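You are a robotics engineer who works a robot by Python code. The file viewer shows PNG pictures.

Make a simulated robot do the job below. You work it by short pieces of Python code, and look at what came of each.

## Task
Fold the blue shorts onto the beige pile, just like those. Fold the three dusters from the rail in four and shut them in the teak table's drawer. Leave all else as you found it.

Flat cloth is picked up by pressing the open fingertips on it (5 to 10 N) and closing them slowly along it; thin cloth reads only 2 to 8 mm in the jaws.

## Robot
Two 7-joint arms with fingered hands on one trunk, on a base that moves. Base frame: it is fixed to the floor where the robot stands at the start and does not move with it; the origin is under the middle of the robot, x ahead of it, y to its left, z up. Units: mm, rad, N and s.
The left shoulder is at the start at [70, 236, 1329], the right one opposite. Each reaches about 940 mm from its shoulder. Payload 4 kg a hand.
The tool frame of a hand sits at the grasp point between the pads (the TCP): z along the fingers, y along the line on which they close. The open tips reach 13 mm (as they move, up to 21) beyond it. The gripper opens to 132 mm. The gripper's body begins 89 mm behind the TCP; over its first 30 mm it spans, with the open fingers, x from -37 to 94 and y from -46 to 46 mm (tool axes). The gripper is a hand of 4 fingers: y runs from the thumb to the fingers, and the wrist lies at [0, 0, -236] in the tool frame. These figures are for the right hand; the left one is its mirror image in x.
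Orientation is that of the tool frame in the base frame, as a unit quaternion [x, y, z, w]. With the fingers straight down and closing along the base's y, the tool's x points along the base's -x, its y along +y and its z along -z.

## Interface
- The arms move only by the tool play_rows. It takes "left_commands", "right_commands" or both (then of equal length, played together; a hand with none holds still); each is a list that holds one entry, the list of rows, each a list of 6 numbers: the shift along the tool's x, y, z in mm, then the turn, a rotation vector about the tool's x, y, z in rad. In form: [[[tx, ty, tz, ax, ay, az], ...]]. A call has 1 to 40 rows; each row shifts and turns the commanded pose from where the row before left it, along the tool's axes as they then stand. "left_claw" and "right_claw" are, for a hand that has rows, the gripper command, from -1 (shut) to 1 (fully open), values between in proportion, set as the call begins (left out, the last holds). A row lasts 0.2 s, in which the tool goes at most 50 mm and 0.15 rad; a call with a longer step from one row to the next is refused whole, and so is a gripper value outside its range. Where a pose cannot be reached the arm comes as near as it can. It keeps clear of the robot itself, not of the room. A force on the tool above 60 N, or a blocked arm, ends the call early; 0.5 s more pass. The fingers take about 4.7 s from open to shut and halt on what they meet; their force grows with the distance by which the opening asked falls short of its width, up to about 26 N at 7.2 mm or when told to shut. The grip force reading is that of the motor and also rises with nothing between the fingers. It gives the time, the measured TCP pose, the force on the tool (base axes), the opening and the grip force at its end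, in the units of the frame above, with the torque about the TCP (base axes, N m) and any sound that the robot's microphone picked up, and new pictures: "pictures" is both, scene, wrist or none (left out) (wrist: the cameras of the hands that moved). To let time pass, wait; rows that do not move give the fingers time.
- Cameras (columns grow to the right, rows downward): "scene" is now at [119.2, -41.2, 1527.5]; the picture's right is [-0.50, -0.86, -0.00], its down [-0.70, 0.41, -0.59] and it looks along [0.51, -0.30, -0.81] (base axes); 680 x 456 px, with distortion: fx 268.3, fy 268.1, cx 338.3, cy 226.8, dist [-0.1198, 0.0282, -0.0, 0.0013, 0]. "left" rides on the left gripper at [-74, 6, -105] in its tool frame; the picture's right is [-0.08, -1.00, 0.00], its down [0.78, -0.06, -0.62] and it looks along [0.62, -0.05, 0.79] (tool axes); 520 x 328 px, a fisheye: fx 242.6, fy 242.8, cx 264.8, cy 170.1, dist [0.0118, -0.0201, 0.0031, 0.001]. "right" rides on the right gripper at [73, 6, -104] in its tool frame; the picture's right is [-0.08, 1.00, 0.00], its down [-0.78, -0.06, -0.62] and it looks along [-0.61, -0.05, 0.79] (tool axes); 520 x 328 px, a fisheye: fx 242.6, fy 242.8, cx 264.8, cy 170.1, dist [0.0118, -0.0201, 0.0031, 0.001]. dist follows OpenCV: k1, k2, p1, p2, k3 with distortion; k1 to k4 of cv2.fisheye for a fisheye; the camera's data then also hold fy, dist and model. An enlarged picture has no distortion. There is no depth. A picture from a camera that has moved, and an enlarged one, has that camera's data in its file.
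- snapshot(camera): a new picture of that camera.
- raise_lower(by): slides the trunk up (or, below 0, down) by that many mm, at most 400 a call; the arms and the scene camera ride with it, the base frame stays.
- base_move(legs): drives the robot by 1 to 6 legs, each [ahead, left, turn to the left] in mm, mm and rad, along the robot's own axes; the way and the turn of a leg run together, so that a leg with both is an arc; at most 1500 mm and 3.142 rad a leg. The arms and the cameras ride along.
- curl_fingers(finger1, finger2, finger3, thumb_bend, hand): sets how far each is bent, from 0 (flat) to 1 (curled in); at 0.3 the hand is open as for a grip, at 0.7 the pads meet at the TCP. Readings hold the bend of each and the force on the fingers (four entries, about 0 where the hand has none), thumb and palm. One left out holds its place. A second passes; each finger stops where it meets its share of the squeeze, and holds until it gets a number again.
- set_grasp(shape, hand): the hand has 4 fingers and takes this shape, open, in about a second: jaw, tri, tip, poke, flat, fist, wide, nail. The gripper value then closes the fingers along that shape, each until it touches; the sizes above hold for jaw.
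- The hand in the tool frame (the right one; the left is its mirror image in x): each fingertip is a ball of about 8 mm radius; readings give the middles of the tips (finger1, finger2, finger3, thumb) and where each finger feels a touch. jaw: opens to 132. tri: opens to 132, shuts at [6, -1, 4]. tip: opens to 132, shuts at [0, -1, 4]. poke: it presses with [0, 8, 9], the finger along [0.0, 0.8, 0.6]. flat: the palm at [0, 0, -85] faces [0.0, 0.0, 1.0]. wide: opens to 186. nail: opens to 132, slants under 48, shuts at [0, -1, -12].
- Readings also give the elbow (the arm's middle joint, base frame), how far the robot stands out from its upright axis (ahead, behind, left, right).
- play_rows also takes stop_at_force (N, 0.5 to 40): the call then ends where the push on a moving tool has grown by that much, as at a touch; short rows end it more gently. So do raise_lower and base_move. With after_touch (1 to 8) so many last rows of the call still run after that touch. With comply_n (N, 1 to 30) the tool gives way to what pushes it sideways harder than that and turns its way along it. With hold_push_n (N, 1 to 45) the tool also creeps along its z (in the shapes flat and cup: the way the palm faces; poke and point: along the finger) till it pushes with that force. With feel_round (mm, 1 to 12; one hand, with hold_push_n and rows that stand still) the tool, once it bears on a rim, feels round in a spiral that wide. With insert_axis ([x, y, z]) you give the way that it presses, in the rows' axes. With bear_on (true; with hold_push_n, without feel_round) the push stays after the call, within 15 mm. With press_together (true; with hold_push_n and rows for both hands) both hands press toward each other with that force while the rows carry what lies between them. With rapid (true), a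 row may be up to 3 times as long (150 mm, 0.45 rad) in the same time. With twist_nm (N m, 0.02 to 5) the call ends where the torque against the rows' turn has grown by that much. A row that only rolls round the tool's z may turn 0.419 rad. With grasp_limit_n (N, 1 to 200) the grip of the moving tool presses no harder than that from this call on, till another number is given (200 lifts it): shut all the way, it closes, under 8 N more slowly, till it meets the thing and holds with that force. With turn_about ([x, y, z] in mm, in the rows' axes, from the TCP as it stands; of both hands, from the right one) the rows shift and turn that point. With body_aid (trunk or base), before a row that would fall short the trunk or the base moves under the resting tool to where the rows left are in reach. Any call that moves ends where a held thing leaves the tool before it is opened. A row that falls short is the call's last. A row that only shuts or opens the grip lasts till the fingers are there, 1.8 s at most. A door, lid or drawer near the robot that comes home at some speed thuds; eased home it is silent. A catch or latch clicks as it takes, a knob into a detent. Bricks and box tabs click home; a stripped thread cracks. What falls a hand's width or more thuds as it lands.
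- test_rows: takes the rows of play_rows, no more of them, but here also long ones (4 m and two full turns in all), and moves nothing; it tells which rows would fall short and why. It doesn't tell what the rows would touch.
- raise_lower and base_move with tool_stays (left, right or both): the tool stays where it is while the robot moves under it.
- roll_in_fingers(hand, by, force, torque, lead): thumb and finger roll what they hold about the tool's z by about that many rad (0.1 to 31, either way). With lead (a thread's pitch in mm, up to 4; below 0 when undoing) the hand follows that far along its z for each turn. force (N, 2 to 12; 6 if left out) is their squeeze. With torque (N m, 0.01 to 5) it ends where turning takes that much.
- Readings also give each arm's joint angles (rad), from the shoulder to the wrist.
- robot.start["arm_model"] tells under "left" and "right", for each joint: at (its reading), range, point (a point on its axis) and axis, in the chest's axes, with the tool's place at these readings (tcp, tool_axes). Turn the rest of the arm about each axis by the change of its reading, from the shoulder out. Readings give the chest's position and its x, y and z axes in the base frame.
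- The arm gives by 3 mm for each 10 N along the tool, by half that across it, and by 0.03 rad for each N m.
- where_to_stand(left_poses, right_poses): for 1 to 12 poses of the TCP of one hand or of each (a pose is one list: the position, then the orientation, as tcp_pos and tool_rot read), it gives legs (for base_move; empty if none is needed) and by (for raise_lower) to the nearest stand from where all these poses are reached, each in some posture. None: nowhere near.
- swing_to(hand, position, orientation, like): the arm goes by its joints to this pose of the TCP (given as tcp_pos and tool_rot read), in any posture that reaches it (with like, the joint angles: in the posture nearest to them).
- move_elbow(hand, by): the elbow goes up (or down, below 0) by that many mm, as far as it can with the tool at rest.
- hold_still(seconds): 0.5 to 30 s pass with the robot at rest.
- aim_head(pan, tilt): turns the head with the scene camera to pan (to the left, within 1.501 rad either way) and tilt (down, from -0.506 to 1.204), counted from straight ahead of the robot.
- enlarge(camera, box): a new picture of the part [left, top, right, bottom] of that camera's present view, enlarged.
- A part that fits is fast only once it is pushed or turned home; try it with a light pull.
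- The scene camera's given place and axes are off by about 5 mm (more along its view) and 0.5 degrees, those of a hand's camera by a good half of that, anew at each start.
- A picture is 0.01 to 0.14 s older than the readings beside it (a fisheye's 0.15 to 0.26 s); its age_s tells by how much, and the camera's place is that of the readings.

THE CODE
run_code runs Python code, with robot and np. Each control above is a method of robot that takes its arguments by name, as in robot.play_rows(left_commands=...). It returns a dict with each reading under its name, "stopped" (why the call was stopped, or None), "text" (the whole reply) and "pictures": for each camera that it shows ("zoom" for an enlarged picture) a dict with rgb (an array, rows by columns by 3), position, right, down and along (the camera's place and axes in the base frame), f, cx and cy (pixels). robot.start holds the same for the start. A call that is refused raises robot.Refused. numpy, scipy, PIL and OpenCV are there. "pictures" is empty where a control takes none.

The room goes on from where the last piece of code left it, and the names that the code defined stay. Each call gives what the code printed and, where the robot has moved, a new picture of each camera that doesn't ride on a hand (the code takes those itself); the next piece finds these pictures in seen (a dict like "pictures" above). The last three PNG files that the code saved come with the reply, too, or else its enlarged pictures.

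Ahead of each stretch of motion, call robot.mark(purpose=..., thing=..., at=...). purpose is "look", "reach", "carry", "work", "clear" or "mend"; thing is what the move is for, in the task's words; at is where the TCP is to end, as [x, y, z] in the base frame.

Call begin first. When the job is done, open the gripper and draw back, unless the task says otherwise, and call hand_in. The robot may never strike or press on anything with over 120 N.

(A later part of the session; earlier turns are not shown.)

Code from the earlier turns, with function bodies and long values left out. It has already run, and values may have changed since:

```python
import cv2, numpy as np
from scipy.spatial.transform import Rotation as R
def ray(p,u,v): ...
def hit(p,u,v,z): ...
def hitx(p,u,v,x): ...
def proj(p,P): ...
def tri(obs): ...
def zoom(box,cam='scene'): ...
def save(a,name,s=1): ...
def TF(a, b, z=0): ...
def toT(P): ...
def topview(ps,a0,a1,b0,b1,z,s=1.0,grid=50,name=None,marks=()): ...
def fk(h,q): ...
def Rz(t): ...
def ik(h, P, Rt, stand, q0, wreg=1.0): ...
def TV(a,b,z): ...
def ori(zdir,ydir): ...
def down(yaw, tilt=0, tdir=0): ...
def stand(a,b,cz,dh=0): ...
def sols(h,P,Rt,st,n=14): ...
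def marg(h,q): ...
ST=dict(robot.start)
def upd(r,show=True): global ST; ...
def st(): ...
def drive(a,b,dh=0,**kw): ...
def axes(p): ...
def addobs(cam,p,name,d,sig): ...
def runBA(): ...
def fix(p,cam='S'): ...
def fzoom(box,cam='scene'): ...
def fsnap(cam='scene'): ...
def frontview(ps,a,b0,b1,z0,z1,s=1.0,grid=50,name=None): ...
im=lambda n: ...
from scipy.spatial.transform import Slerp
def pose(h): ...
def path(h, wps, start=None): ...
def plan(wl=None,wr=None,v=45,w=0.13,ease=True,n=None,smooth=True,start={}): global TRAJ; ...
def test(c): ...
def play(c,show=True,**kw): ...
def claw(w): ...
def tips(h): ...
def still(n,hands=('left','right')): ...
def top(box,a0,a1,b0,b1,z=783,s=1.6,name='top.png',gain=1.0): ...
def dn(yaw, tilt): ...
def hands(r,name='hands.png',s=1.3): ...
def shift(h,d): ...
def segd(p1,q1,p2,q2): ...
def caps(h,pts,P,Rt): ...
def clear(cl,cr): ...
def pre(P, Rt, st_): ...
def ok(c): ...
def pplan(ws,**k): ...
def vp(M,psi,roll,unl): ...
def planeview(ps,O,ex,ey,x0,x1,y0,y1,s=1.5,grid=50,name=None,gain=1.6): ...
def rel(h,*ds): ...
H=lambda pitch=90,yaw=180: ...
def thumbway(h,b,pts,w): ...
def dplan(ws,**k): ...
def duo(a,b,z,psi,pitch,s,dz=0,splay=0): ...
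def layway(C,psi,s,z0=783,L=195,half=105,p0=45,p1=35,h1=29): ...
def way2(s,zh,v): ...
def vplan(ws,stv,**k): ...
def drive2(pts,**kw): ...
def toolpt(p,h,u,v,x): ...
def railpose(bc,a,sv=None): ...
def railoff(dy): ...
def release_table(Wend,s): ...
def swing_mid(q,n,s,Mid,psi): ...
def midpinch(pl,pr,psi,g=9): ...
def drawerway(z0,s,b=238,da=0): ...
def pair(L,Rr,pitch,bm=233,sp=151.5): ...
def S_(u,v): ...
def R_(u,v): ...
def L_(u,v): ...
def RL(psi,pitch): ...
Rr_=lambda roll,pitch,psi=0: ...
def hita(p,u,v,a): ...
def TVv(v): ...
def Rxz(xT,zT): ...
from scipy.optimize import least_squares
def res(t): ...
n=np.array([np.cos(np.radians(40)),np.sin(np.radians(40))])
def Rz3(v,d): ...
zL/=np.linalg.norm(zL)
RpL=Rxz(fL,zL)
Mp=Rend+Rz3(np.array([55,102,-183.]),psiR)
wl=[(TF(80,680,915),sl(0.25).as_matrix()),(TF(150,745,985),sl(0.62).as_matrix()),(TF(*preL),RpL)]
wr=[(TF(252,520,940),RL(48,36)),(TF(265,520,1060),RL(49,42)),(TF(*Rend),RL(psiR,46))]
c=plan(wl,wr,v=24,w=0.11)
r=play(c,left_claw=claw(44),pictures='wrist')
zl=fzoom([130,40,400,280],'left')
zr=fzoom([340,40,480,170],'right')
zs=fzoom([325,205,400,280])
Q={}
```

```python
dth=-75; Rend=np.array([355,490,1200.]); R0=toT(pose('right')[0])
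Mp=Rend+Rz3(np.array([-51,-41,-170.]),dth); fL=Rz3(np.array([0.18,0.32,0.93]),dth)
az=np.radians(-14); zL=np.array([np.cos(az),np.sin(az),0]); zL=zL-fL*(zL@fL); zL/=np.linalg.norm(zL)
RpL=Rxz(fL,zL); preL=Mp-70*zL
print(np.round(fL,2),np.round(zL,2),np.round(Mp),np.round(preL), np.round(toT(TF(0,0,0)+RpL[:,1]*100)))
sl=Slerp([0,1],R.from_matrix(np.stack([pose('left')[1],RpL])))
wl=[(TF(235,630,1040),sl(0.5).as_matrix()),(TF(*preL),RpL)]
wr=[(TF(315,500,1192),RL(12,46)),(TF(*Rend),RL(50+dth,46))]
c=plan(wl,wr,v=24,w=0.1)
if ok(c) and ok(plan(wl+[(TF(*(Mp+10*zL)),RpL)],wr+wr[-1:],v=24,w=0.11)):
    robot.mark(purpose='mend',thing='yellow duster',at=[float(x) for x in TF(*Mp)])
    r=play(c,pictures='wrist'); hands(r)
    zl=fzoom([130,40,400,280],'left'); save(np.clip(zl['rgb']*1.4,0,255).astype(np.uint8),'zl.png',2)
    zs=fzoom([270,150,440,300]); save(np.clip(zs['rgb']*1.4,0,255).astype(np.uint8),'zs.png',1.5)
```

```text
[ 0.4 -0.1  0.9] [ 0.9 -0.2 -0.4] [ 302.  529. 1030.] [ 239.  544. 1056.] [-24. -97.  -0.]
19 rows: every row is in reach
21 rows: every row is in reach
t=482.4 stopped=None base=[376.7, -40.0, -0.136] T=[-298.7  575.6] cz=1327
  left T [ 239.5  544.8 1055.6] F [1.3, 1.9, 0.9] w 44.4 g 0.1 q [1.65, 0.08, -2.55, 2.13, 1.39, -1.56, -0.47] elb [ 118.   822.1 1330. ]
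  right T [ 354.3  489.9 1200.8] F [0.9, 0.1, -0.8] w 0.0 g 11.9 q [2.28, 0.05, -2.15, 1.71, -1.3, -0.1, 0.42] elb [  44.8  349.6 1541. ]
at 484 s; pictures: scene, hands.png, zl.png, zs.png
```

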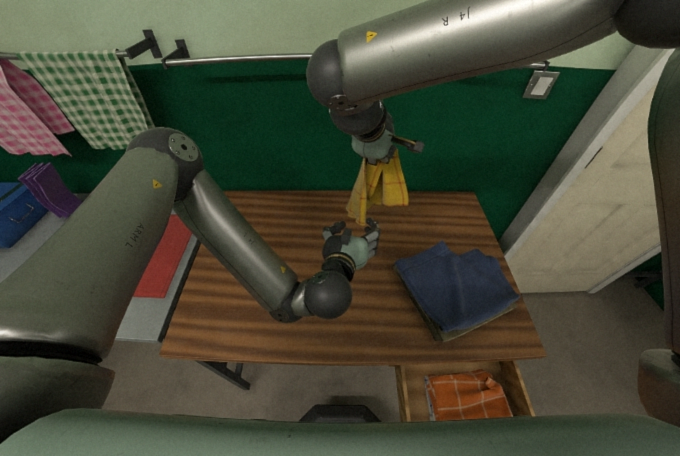

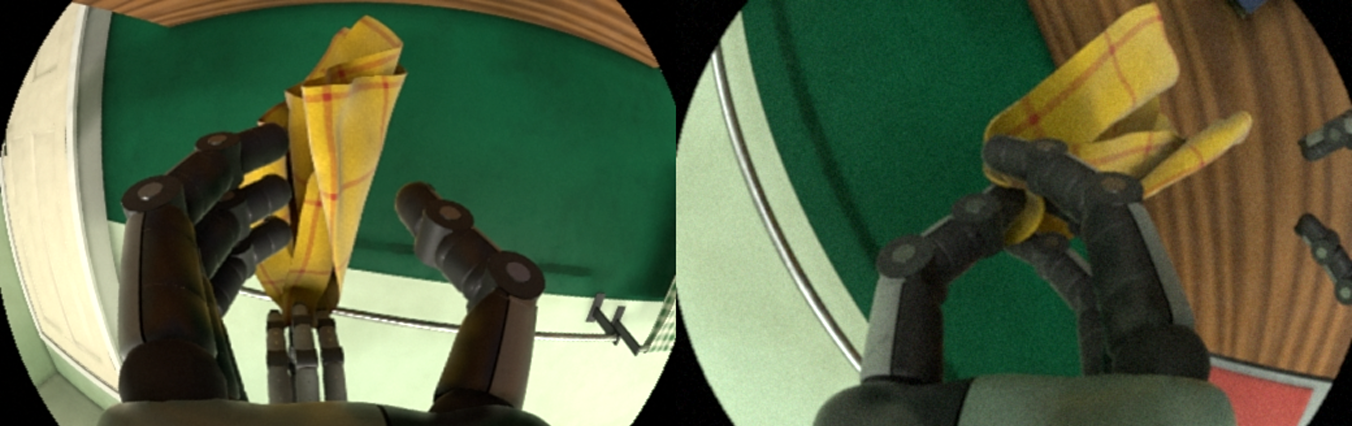

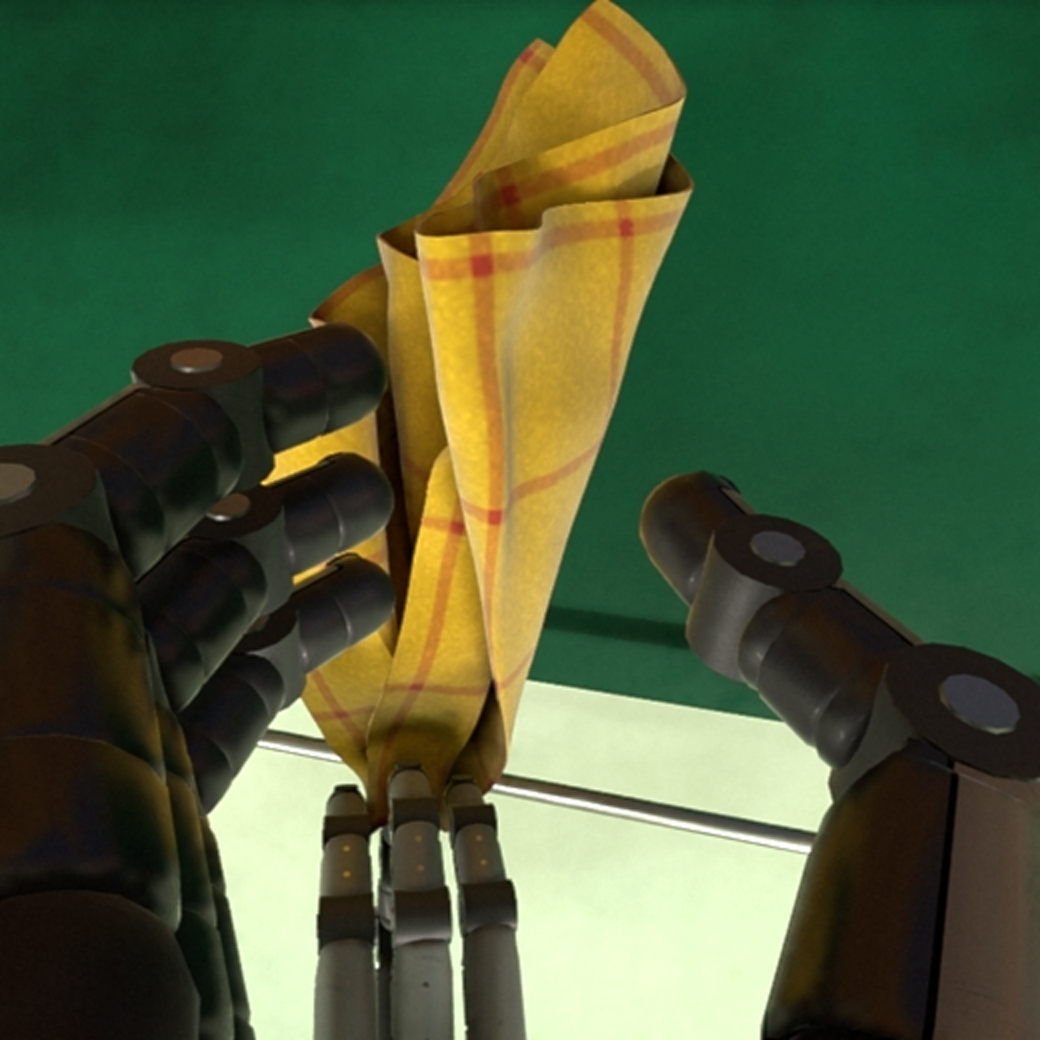

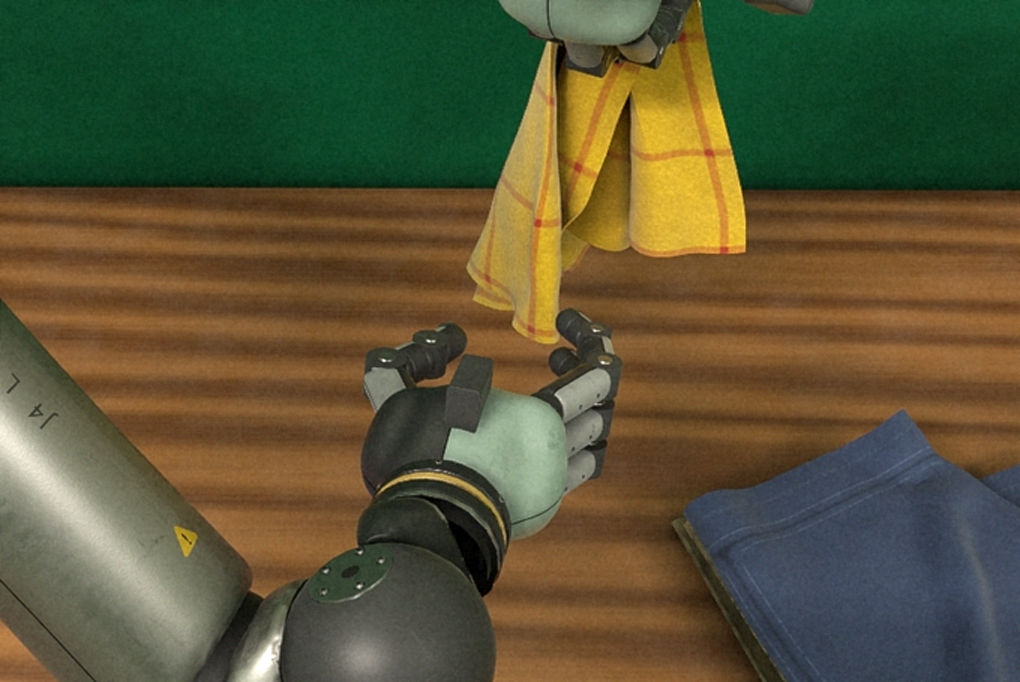

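```python
p,Rm=pose('left')
for k,o in {'X1':[S_(530,331),L_(483,266)],'X2':[S_(539,223),L_(495,517)],'X3':[S_(549,102),L_(495,688)],'f1':[S_(489,280),L_(626,228)],'outer':[S_(578,168),L_(458,527)],'lflank':[S_(513,325),L_(545,211)],'rflank':[S_(556,341),L_(417,232)]}.items():
    X,e=tri(o); print(k,np.round(toT(X),1),np.round(Rm.T@(X-p),1),e)
print(ST['left_fingertips'])
```

```text
X1 [ 300.8  522.7 1007. ] [-21.7   6.1  78.2] [2.9, 2.9]
X2 [ 324.5  522.2 1072.7] [47.9  1.  75.7] [1.2, 1.2]
X3 [ 347.8  520.3 1138.9] [118.   -2.8  73.2] [1.1, 1.1]
f1 [362.5 547.  987.6] [-20.1 -32.8 135.2] [0.5, 0.5]
outer [ 357.2  500.1 1085.5] [ 73.3  14.3 105.7] [0.1, 0.1]
lflank [320.4 531.9 991. ] [-30.5  -7.7  99.5] [2.1, 2.1]
rflank [ 298.1  507.  1000.8] [-27.1  22.   81.6] [3.0, 3.0]
[[-22.9, 29.7, 4.8], [-0.4, 29.1, 4.9], [22.4, 29.9, 5.9], [0.2, -32.3, 2.9]]
at 484 s; pictures: none, as the robot has not moved
```

```python
c=plan([(p+Rm@np.array([-2,3,86.5]),Rm)],None,v=18,w=0.05)
if ok(c):
    r=play(c,left_claw=claw(40),show=False)
    z0_=fzoom([180,70,360,230],'left')
    r=play(still(9,('left',)),left_claw=-1,grasp_limit_n=12)
    z1_=fzoom([180,70,360,230],'left')
    save(np.clip(np.hstack([z0_['rgb'],z1_['rgb']])*1.4,0,255).astype(np.uint8),'z.png',1.7)
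    print(tips('left'))
    zs=fzoom([320,150,420,250]); save(np.clip(zs['rgb']*1.4,0,255).astype(np.uint8),'zs.png',1.5)
```

```text
7 rows: every row is in reach
t=492.8 stopped=None base=[376.7, -40.0, -0.136] T=[-298.7  575.6] cz=1327
  left T [ 314.5  521.8 1022.4] F [1.3, 2.0, 1.8] w 0.0 g 11.6 q [1.09, 0.38, -1.83, 1.88, 0.74, -1.21, -0.61] elb [  60.5  912.8 1165.9]
  right T [ 354.1  490.1 1200.6] F [0.6, 0.1, -1.3] w 0.0 g 12.0 q [2.28, 0.05, -2.15, 1.71, -1.3, -0.1, 0.42] elb [  44.9  349.8 1540.9]
[[ 309.9  529.4 1000.6]
 [ 320.   512.4 1018.9]
 [ 326.1  523.4 1042.6]
 [ 320.4  529.9 1020.9]]
at 493 s; pictures: scene, z.png, zs.png
```

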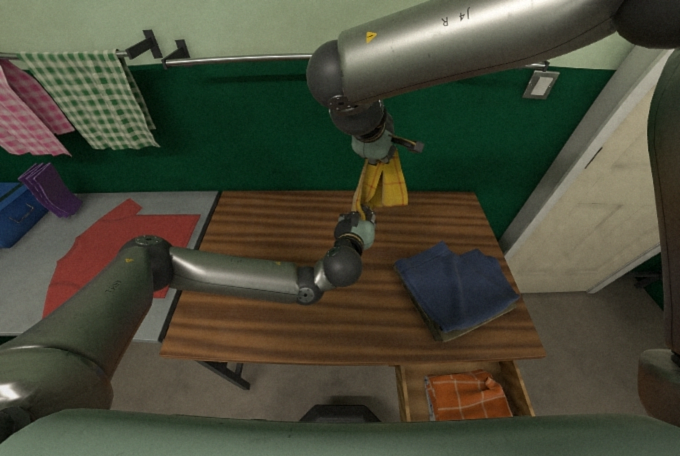

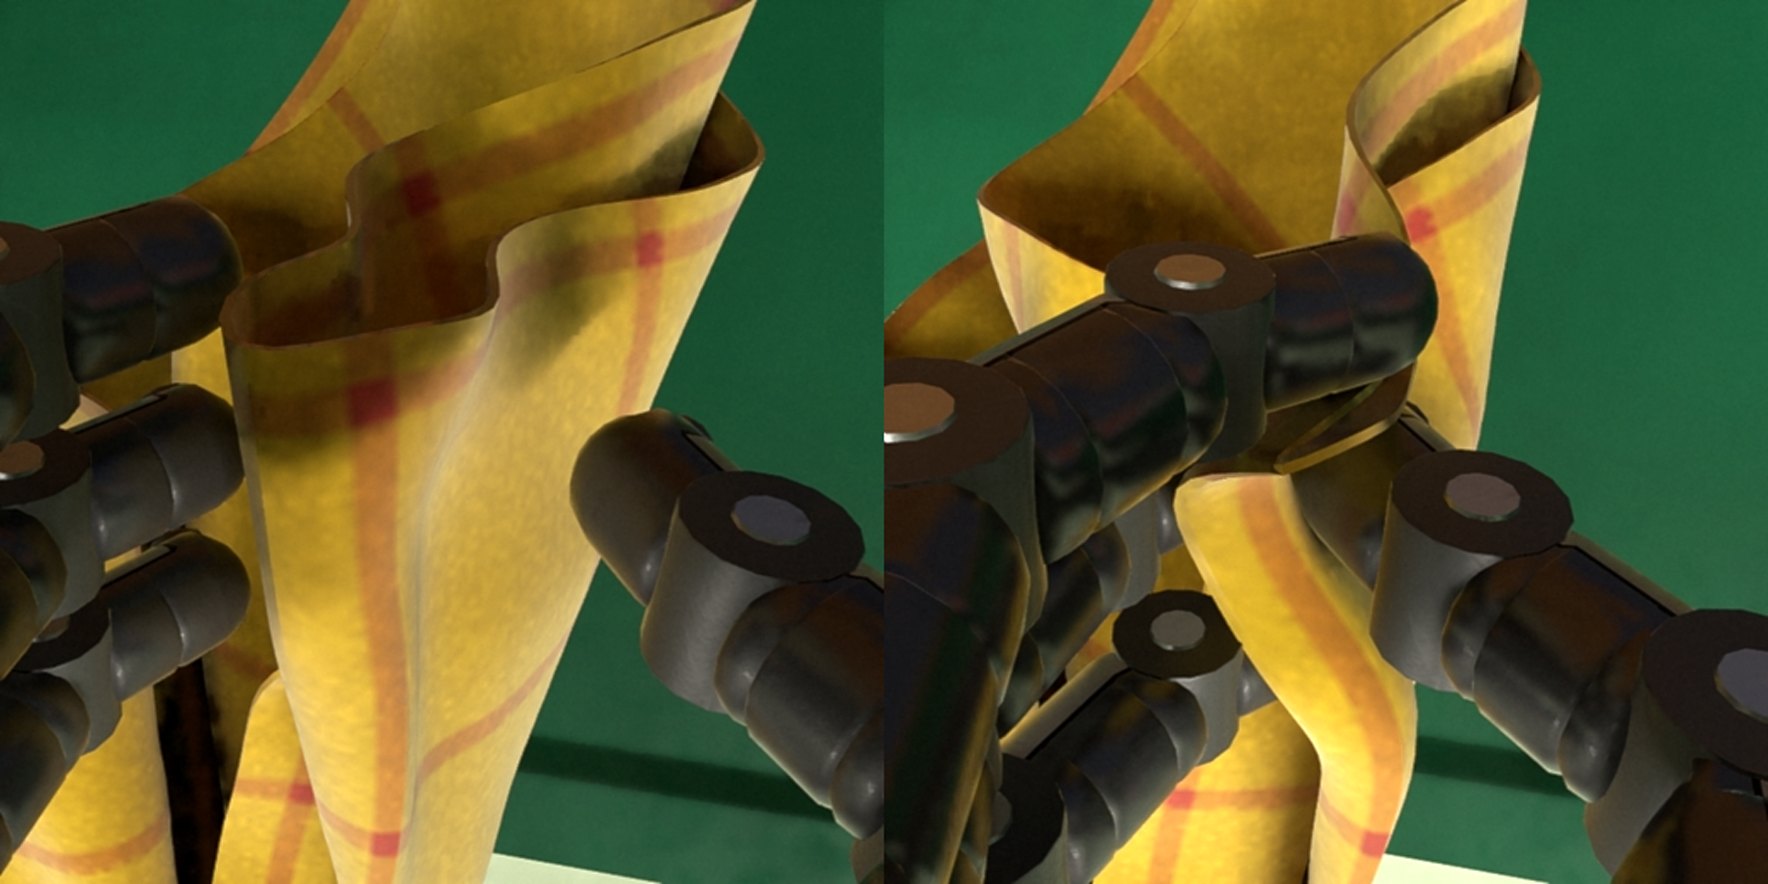

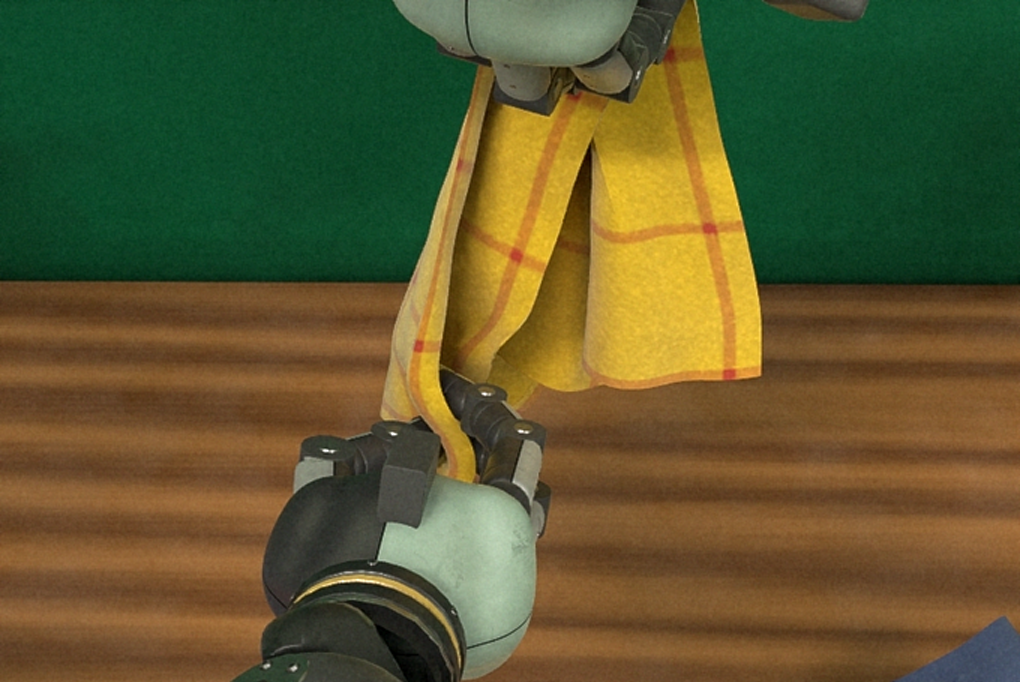

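```python
pL,RL0=pose('left'); pR,RR0=pose('right'); R0=toT(pR)
e=duo(335,620,1150,15,46,224); Re=toT(e[1][0]); print(toT(e[0][0]),Re)
slL=Slerp([0,1],R.from_matrix(np.stack([RL0,e[0][1]]))); slR=Slerp([0,1],R.from_matrix(np.stack([RR0,e[1][1]])))
wl=[];wr=[]
for t,rv in ((0.36,(-50,112,-152)),(0.7,(-55,185,-85))):
    Rp_=R0+(Re-R0)*t; wr.append((TF(*Rp_),slR(t).as_matrix())); wl.append((TF(*(Rp_+np.array(rv))),slL(t).as_matrix()))
wl.append(e[0]); wr.append(e[1])
c=plan(wl,wr,v=22,w=0.09)
robot.mark(purpose='mend',thing='yellow duster',at=[float(x) for x in e[0][0]])
if ok(c):
    r=play(c,pictures='wrist'); hands(r)
    z=fzoom([220,130,420,290]); save(np.clip(z['rgb']*1.3,0,255).astype(np.uint8),'z2.png',1.5)
    zl=fzoom([80,10,400,300],'left'); zr=fzoom([130,10,450,300],'right')
    save(np.clip(np.hstack([zl['rgb'],zr['rgb']])*1.4,0,255).astype(np.uint8),'z.png',1.6)
```

```text
[ 306.   728.2 1150. ] [ 364.   511.8 1150. ]
18 rows: every row is in reach
t=497.6 stopped=None base=[376.7, -40.0, -0.136] T=[-298.7  575.6] cz=1328
  left T [ 306.   727.8 1150.9] F [1.9, 0.3, 0.6] w 0.0 g 12.1 q [0.5, -0.09, -0.17, 2.13, -0.82, -2.01, -2.05] elb [ -38.2  776.3 1039. ]
  right T [ 364.9  511.7 1149.6] F [0.5, 1.1, -0.1] w 0.0 g 11.8 q [2.19, 0.42, -2.21, 1.93, -0.74, -0.35, -0.39] elb [  47.3  219.8 1502. ]
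at 498 s; pictures: scene, hands.png, z2.png, z.png
```

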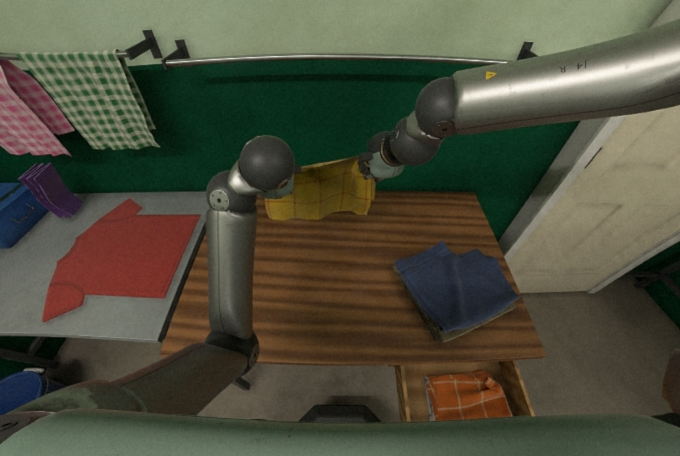

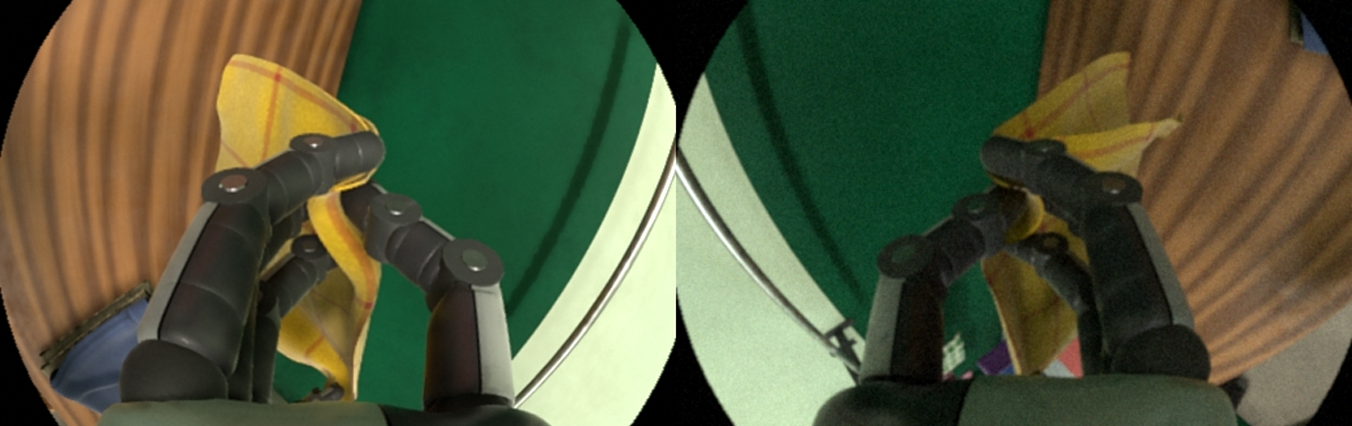

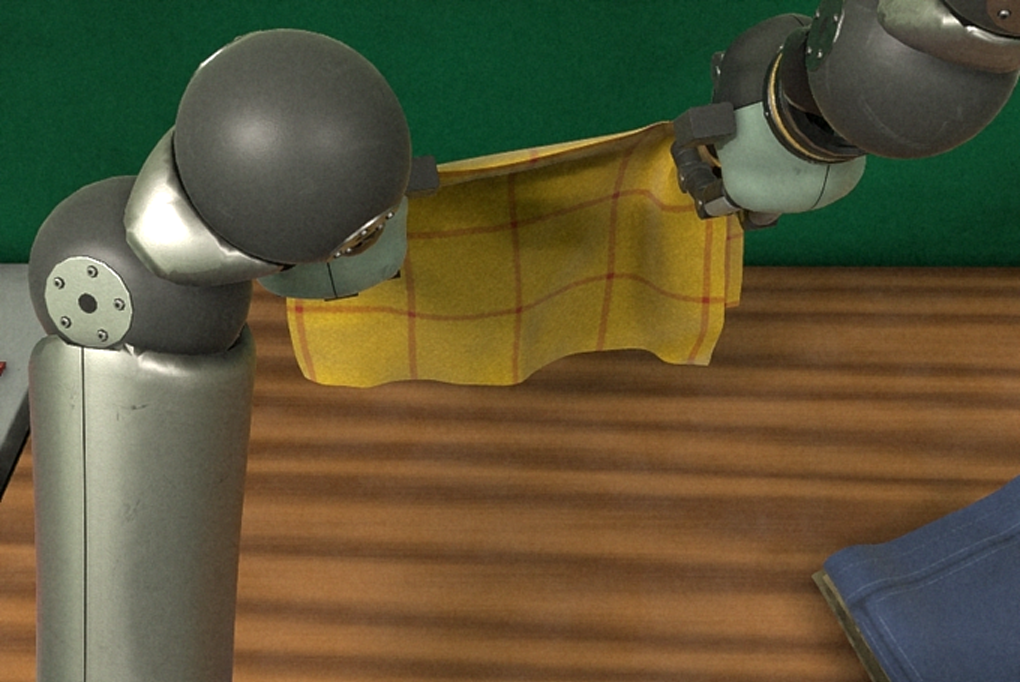

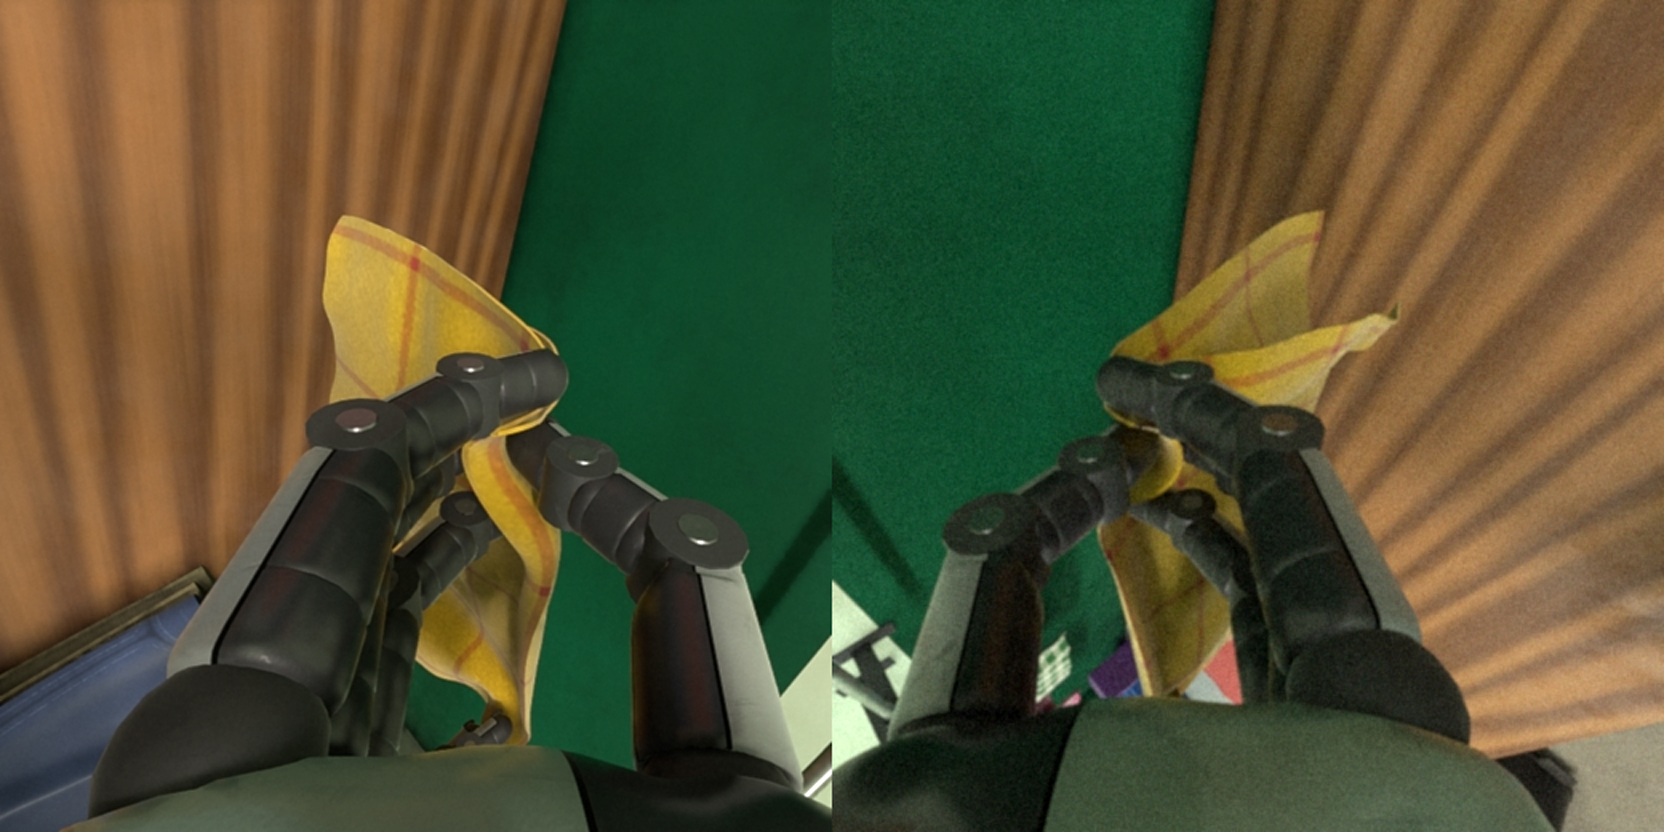

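```python
r=robot.move_elbow(hand='left',by=470); upd(r); print(r['text'].split('time:')[0][:400])
```

```text
Traceback (most recent call last):
  File "code175", line 1, in <module>
    r=robot.move_elbow(hand='left',by=470); upd(r); print(r['text'].split('time:')[0][:400])
Refused: 470 is not a number from -400 to 400
at 498 s; pictures: none, as the robot has not moved
```

```python
r=robot.move_elbow(hand='left',by=400); upd(r); print(r['text'].split('time:')[0][:400])
s=229; E=np.array([160,580.])
W=[tuple(E+n*x)+(783+h,40,p_,s) for x,h,p_ in ((268,228,46),(250,198,44),(218,168,42),(146,150,40),(84,100,38),(35,55,35),(0,29,35))]
c=dplan(W[:1],v=24,w=0.09); print(ok(c),ok(dplan(W,v=24,w=0.09)))
```

```text
t=500.2 stopped=None base=[376.7, -40.0, -0.136] T=[-298.7  575.6] cz=1327
  left T [ 305.6  729.2 1150. ] F [1.8, -0.6, 0.6] w 0.0 g 12.1 q [1.01, 0.56, -1.16, 2.13, 0.89, -2.02, -2.68] elb [  36.8  973.2 1171.9]
  right T [ 364.9  512.5 1149.3] F [0.7, 1.8, -0.4] w 0.0 g 12.3 q [2.19, 0.42, -2.21, 1.93, -0.74, -0.35, -0.39] elb [  47.2  220.9 1502. ]

12 rows: every row is in reach
26 rows: every row is in reach
True True
at 500 s; pictures: scene
```

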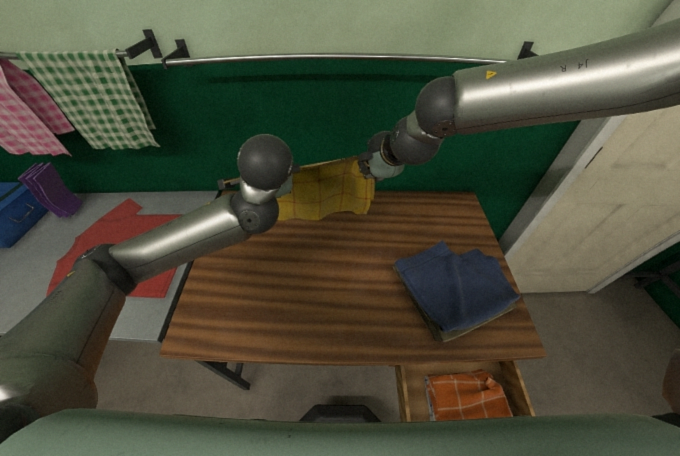

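```python
am=robot.start['arm_model']['left']
for k in am: print(k,np.round(np.array(am[k],float),3).tolist() if k!='slides' else am[k])
print({k:ST[k] for k in ST if 'chest' in k})
print(robot.test_rows(**dplan(W,v=24,w=0.09))['text'][:1500])
```

```text
at [0.209, -0.045, -0.798, 1.816, 0.29, -2.0, 2.1]
range [[-1.152, 2.967], [-0.401, 2.566], [-2.566, 2.566], [0.035, 2.513], [-1.466, 1.466], [-2.007, 2.007], [-3.002, 3.002]]
point [[66.7, 165.1, 0.1], [66.7, 238.3, -0.1], [88.5, 233.5, -101.8], [160.8, 199.6, -333.6], [341.8, 1.7, -246.7], [403.1, -33.9, -213.1], [403.6, -34.5, -268.1]]
axis [[0.0, -1.0, 0.002], [0.978, 0.0, 0.21], [-0.21, 0.047, 0.977], [-0.706, -0.698, -0.118], [-0.368, 0.219, 0.904], [-0.504, -0.864, 0.004], [-0.01, 0.01, 1.0]]
slides [False, False, False, False, False, False, False]
tcp [405.4, -36.4, -449.4]
tool_axes [[-1.0, -0.0, -0.01], [-0.0, 1.0, -0.01], [0.01, -0.01, -1.0]]
{'chest position': [380.0, -40.4, 1326.6], 'chest axes': [[0.9902, -0.1394, -0.0038], [0.1394, 0.9902, -0.0002], [0.0037, -0.0003, 1.0]]}
every row is in reach
left fingertips at the last pose, as now bent (base frame): [[765.0, 16.0, 813.0], [770.0, -8.0, 800.0], [789.0, -23.0, 812.0], [779.0, -2.0, 814.0]]
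right fingertips at the last pose, as now bent (base frame): [[908.0, -214.0, 813.0], [885.0, -201.0, 799.0], [883.0, -176.0, 811.0], [897.0, -194.0, 812.0]]
at 500 s; pictures: scene
```

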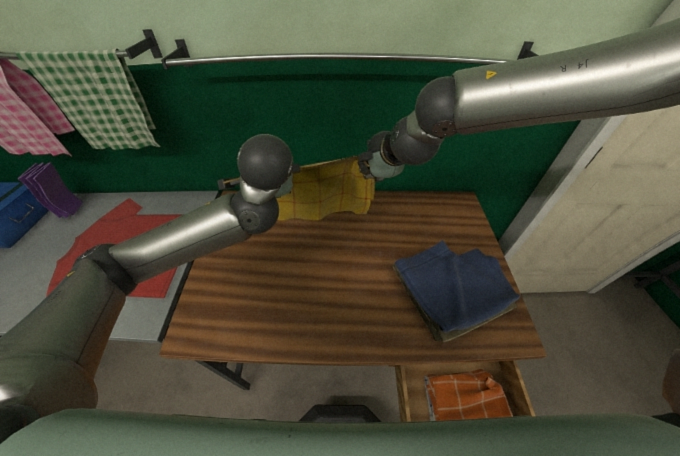

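```python
at=np.array(am['at']); rng=np.array(am['range']); pts=np.array(am['point']); axs=np.array(am['axis']); axs=axs/np.linalg.norm(axs,axis=1)[:,None]
CP=np.array(ST['chest position']); CA=np.array(ST['chest axes']).T
def fk(q):
    Rt=np.eye(3); t=np.zeros(3); J=[]
    for i in range(7):
        J.append(CP+CA@(Rt@pts[i]+t))
        Ri=R.from_rotvec(axs[i]*(q[i]-at[i])).as_matrix(); t=t+Rt@(pts[i]-Ri@pts[i]); Rt=Rt@Ri
    return CP+CA@(Rt@np.array(am['tcp'])+t), CA@Rt@np.array(am['tool_axes']).T, np.array(J)
qk=[k for k in ST if k.startswith('left') and 'joint' in k][0]; q0=np.array(ST[qk])
p_,R_m,J=fk(q0); print(np.round(toT(p_)),np.round(toT(pose('left')[0])),np.round(R.from_matrix(R_m.T@pose('left')[1]).as_rotvec(),3),np.round(toT(J[3])))
def err(q,P,Rm):
    p,Rr,_=fk(q); return np.r_[(p-P)/300,R.from_matrix(Rr@Rm.T).as_rotvec()]
def ik(q,P,Rm,wreg=0.02,qr=None):
    qr=q if qr is None else qr
    s_=least_squares(lambda x:np.r_[err(x,P,Rm),wreg*(x-qr)],np.clip(q,rng[:,0]+1e-3,rng[:,1]-1e-3),bounds=(rng[:,0],rng[:,1])); return s_.x,np.linalg.norm(err(s_.x,P,Rm))
rs_=np.random.default_rng(0)
def sols(P,Rm,N=60):
    out=[]
    for i in range(N):
        q,e=ik(rs_.uniform(rng[:,0],rng[:,1]),P,Rm,1e-4)
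        if e<3e-3: out.append(q)
    return out
for w in [(335,620,1150,15,46,224),W[0],W[-1]]:
    P,Rm=duo(*w)[0]; so=sorted(sols(P,Rm),key=lambda q:fk(q)[2][3][2]); print(np.round(w))
    for q in so[::max(1,len(so)//12)]: print('  ',np.round(q,2).tolist(),np.round(toT(fk(q)[2][3])))
```

```text
[ 303.  731. 1152.] [ 306.  729. 1150.] [-0. -0.  0.] [  38.  976. 1171.]
[ 335  620 1150   15   46  224]
   [0.51, -0.08, -0.18, 2.12, -0.8, -2.01, -2.05] [ -34.  781. 1039.]
   [0.53, 0.05, -0.3, 2.13, -0.56, -1.98, -2.14] [ -29.  821. 1040.]
   [0.57, 0.19, -0.45, 2.14, -0.24, -1.96, -2.25] [ -20.  867. 1052.]
   [0.58, 0.2, -0.46, 2.14, -0.21, -1.96, -2.26] [ -19.  871. 1054.]
   [0.6, 0.24, -0.51, 2.14, -0.12, -1.96, -2.3] [ -16.  883. 1059.]
   [0.72, 0.4, -0.75, 2.14, 0.31, -1.96, -2.46] [   5.  931. 1095.]
   [0.75, 0.43, -0.79, 2.14, 0.37, -1.97, -2.49] [   8.  937. 1102.]
   [0.79, 0.45, -0.85, 2.13, 0.46, -1.97, -2.52] [  14.  945. 1113.]
   [2.05, 0.43, -1.93, 2.06, -1.47, -0.46, 0.31] [  68.  933. 1466.]
   [2.05, 0.43, -1.93, 2.06, -1.47, -0.46, 0.31] [  68.  933. 1466.]
   [2.05, 0.43, -1.93, 2.06, -1.47, -0.46, 0.31] [  68.  933. 1466.]
   [2.05, 0.43, -1.93, 2.06, -1.47, -0.46, 0.31] [  68.  933. 1466.]
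   [2.05, 0.43, -1.94, 2.06, -1.47, -0.46, 0.31] [  68.  933. 1466.]
   [2.09, 0.41, -1.99, 2.06, -1.41, -0.44, 0.32] [  63.  927. 1479.]
   [2.32, 0.27, -2.28, 2.09, -1.13, -0.33, 0.39] [  34.  884. 1544.]
   [2.53, 0.03, -2.57, 2.12, -0.78, -0.23, 0.51] [  -8.  807. 1596.]
   [2.53, 0.03, -2.57, 2.12, -0.78, -0.23, 0.51] [  -8.  807. 1596.]
[ 365.  752. 1011.   40.   46.  229.]
   [0.36, 0.12, -0.13, 1.94, -1.29, -1.99, -1.18] [ -78.  850. 1014.]
   [0.36, 0.22, -0.23, 1.97, -1.09, -1.94, -1.26] [ -80.  883. 1019.]
   [0.37, 0.31, -0.32, 1.99, -0.9, -1.9, -1.34] [ -81.  910. 1026.]
   [0.42, 0.48, -0.52, 2.01, -0.47, -1.86, -1.54] [ -77.  959. 1048.]
   [0.42, 0.48, -0.52, 2.02, -0.46, -1.86, -1.54] [ -76.  959. 1048.]
   [0.43, 0.5, -0.56, 2.02, -0.39, -1.85, -1.58] [ -75.  967. 1053.]
   [0.45, 0.53, -0.61, 2.02, -0.3, -1.85, -1.62] [ -73.  974. 1059.]
   [0.78, 0.72, -1.21, 2.01, 0.64, -1.87, -2.07] [ -24. 1022. 1135.]
   [0.98, 0.73, -1.49, 1.98, 0.98, -1.92, -2.23] [   4. 1023. 1171.]
   [1.86, 0.37, -2.24, 1.92, -1.47, -0.57, 0.74] [  96.  917. 1402.]
   [1.86, 0.37, -2.24, 1.92, -1.46, -0.57, 0.74] [  96.  916. 1402.]
   [1.94, 0.29, -2.37, 1.93, -1.35, -0.5, 0.77] [  95.  894. 1428.]
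[160. 580. 812.  40.  35. 229.]
   [0.11, 0.21, -0.83, 1.87, -1.16, -2.01, -0.51] [-172.  862.  985.]
   [0.19, 0.3, -0.98, 1.9, -0.88, -1.95, -0.63] [-149.  891.  996.]
   [0.25, 0.35, -1.09, 1.92, -0.68, -1.92, -0.73] [-131.  907. 1005.]
   [0.27, 0.37, -1.12, 1.92, -0.62, -1.91, -0.75] [-127.  911. 1007.]
   [0.29, 0.38, -1.15, 1.93, -0.57, -1.91, -0.78] [-122.  915. 1010.]
   [0.33, 0.4, -1.22, 1.93, -0.45, -1.9, -0.84] [-112.  921. 1016.]
   [-0.33, -0.39, -0.63, 1.82, 1.47, -0.5, 2.75] [-306.  663. 1022.]
   [0.37, 0.42, -1.29, 1.94, -0.32, -1.89, -0.91] [-101.  927. 1022.]
   [-0.33, -0.4, -0.62, 1.82, 1.46, -0.49, 2.75] [-307.  661. 1023.]
   [0.42, 0.43, -1.36, 1.94, -0.19, -1.88, -0.97] [ -90.  931. 1028.]
   [0.5, 0.44, -1.5, 1.94, 0.04, -1.88, -1.09] [ -70.  935. 1040.]
   [0.55, 0.44, -1.58, 1.94, 0.18, -1.88, -1.16] [ -58.  935. 1047.]
   [0.67, 0.42, -1.76, 1.93, 0.5, -1.9, -1.32] [ -29.  928. 1064.]
   [1.42, -0.26, -2.39, 1.82, -1.47, -0.5, 1.4] [  94.  705. 1255.]
   [1.54, -0.4, -2.53, 1.85, -1.28, -0.38, 1.46] [  84.  664. 1290.]
at 500 s; pictures: none, as the robot has not moved
```

```python
s=225
W=[w[:5]+(s,) for w in W]
robot.mark(purpose='work',thing='yellow duster',at=[float(x) for x in duo(*W[-1])[0][0]])
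c=dplan(W[:1],v=24,w=0.09)
if ok(c): r=play(c)
c=dplan(W[1:],v=19,w=0.08)
if ok(c):
    r=play(c,pictures='wrist')
    zl=fzoom([220,20,440,280],'left'); zr=fzoom([90,20,310,280],'right')
    save(np.clip(np.hstack([zl['rgb'],zr['rgb']])*1.3,0,255).astype(np.uint8),'z.png',1.6)
    S,zz=top([230,200,420,350],20,440,410,850,783,1.6)
```

```text
12 rows: every row is in reach
t=503.2 stopped=None base=[376.7, -40.0, -0.136] T=[-298.7  575.6] cz=1327
  left T [ 293.4  838.8 1011.1] F [2.7, -1.2, 0.7] w 0.0 g 12.2 q [0.88, 0.74, -1.35, 2.0, 0.81, -1.89, -2.15] elb [ -12.7 1022.6 1156. ]
  right T [ 437.4  667.2 1011.1] F [-0.1, 2.2, -0.4] w 0.0 g 11.8 q [1.72, 0.15, -2.16, 1.31, -0.36, -0.14, -1.02] elb [ 116.7  315.7 1362. ]
21 rows: every row is in reach
t=508.1 stopped=None base=[376.7, -40.0, -0.136] T=[-298.7  575.6] cz=1327
  left T [ 88.4 663.8 811.6] F [2.2, -0.3, 0.5] w 0.0 g 12.0 q [0.76, 0.38, -1.9, 1.91, 0.72, -1.92, -1.42] elb [  -8.9  912.7 1078. ]
  right T [233.2 492.5 811.2] F [0.7, 1.1, -0.1] w 0.0 g 12.4 q [1.32, 0.67, -2.14, 1.81, -0.23, -0.5, -1.48] elb [  45.   144.8 1237.8]
at 508 s; pictures: scene, z.png, top.png
```

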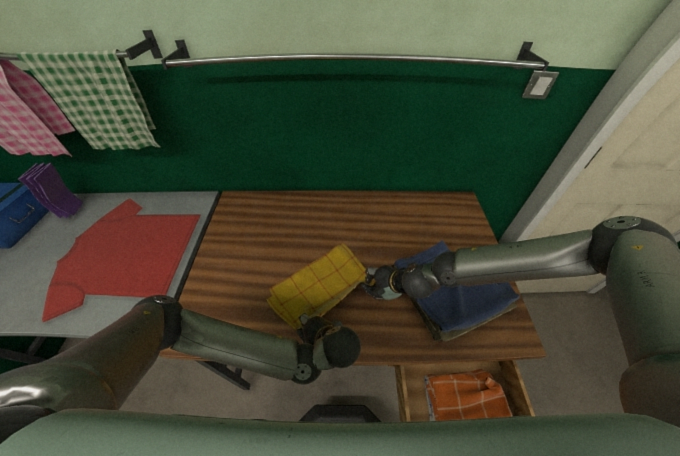

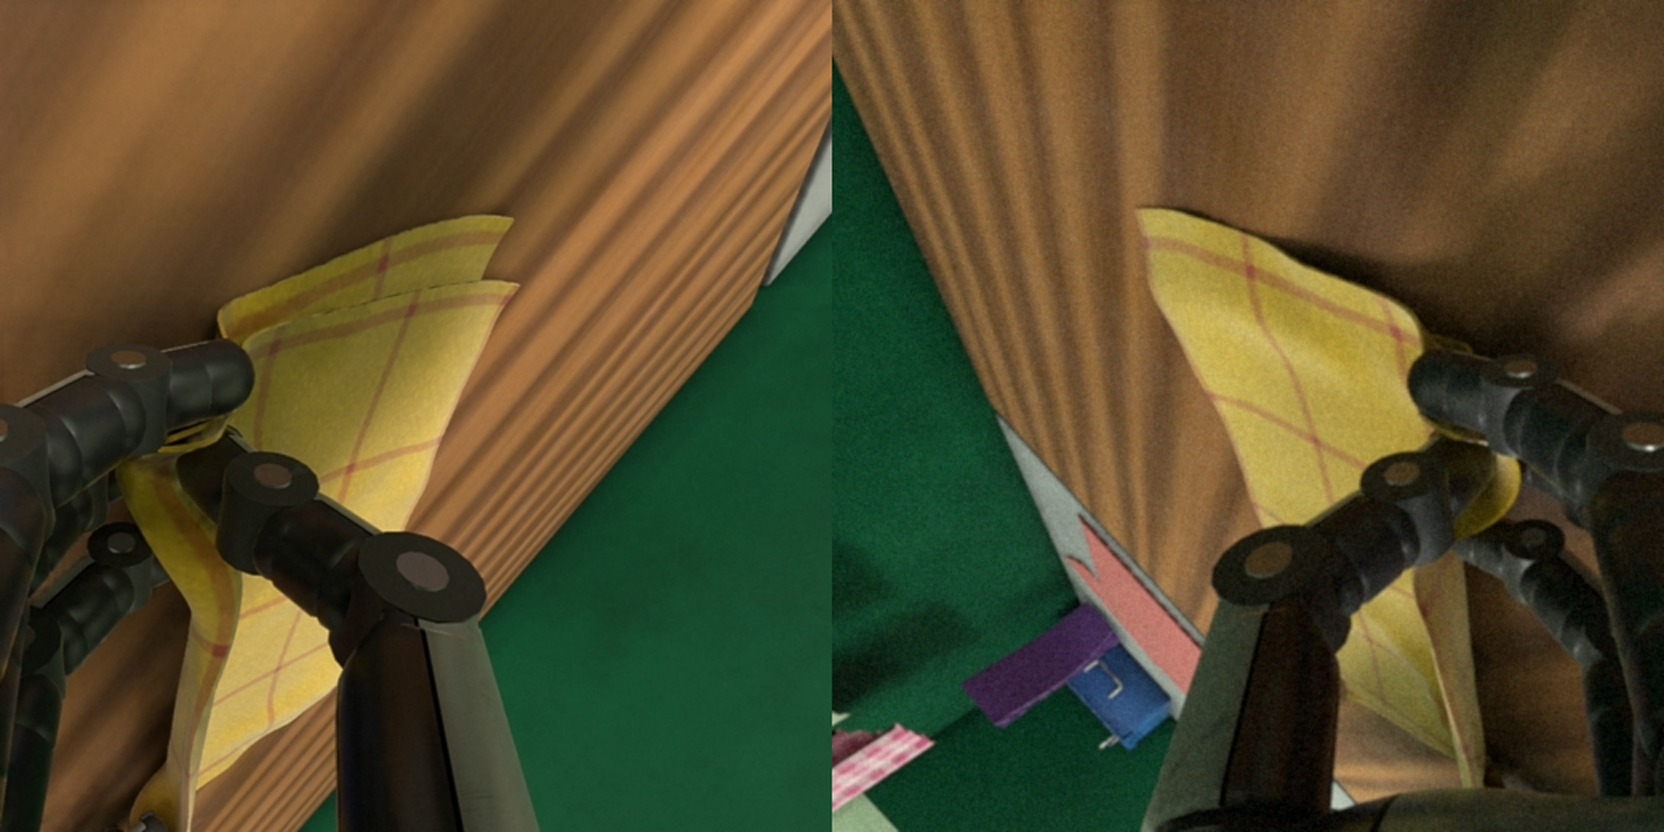

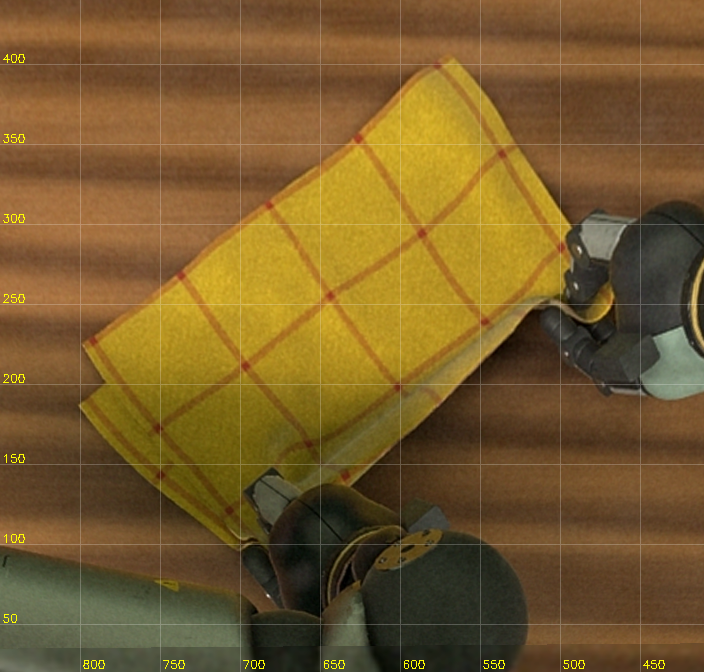

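```python
robot.mark(purpose='mend',thing='yellow duster',at=[float(x) for x in duo(*W[0])[0][0]])
Wu=[tuple(E+n*x)+(783+h,40,p_,s) for x,h,p_ in ((60,95,37),(150,175,40),(235,215,40),(300,222,40))]
c=dplan(Wu,v=26,w=0.09)
if ok(c):
    r=play(c,pictures='wrist')
    zl=fzoom([70,10,330,230],'left'); zr=fzoom([200,10,460,230],'right')
    save(np.clip(np.hstack([zl['rgb'],zr['rgb']])*1.3,0,255).astype(np.uint8),'z.png',1.7)
    zs=fzoom([230,160,380,280]); save(np.clip(zs['rgb']*1.3,0,255).astype(np.uint8),'zs.png',1.5)
```

```text
17 rows: every row is in reach
t=512.2 stopped=None base=[376.7, -40.0, -0.136] T=[-298.7  575.6] cz=1327
  left T [ 317.8  860.6 1004.5] F [2.2, -1.2, 0.6] w 0.0 g 11.4 q [0.74, 0.66, -1.08, 1.88, 0.96, -1.87, -2.5] elb [ -23.9 1002.5 1122. ]
  right T [ 461.9  689.  1004.5] F [-0.6, 2.5, -0.7] w 0.0 g 12.2 q [1.56, 0.04, -1.85, 0.98, -0.66, -0.06, -1.28] elb [ 117.9  356.1 1313. ]
at 514 s; pictures: scene, z.png, zs.png
```

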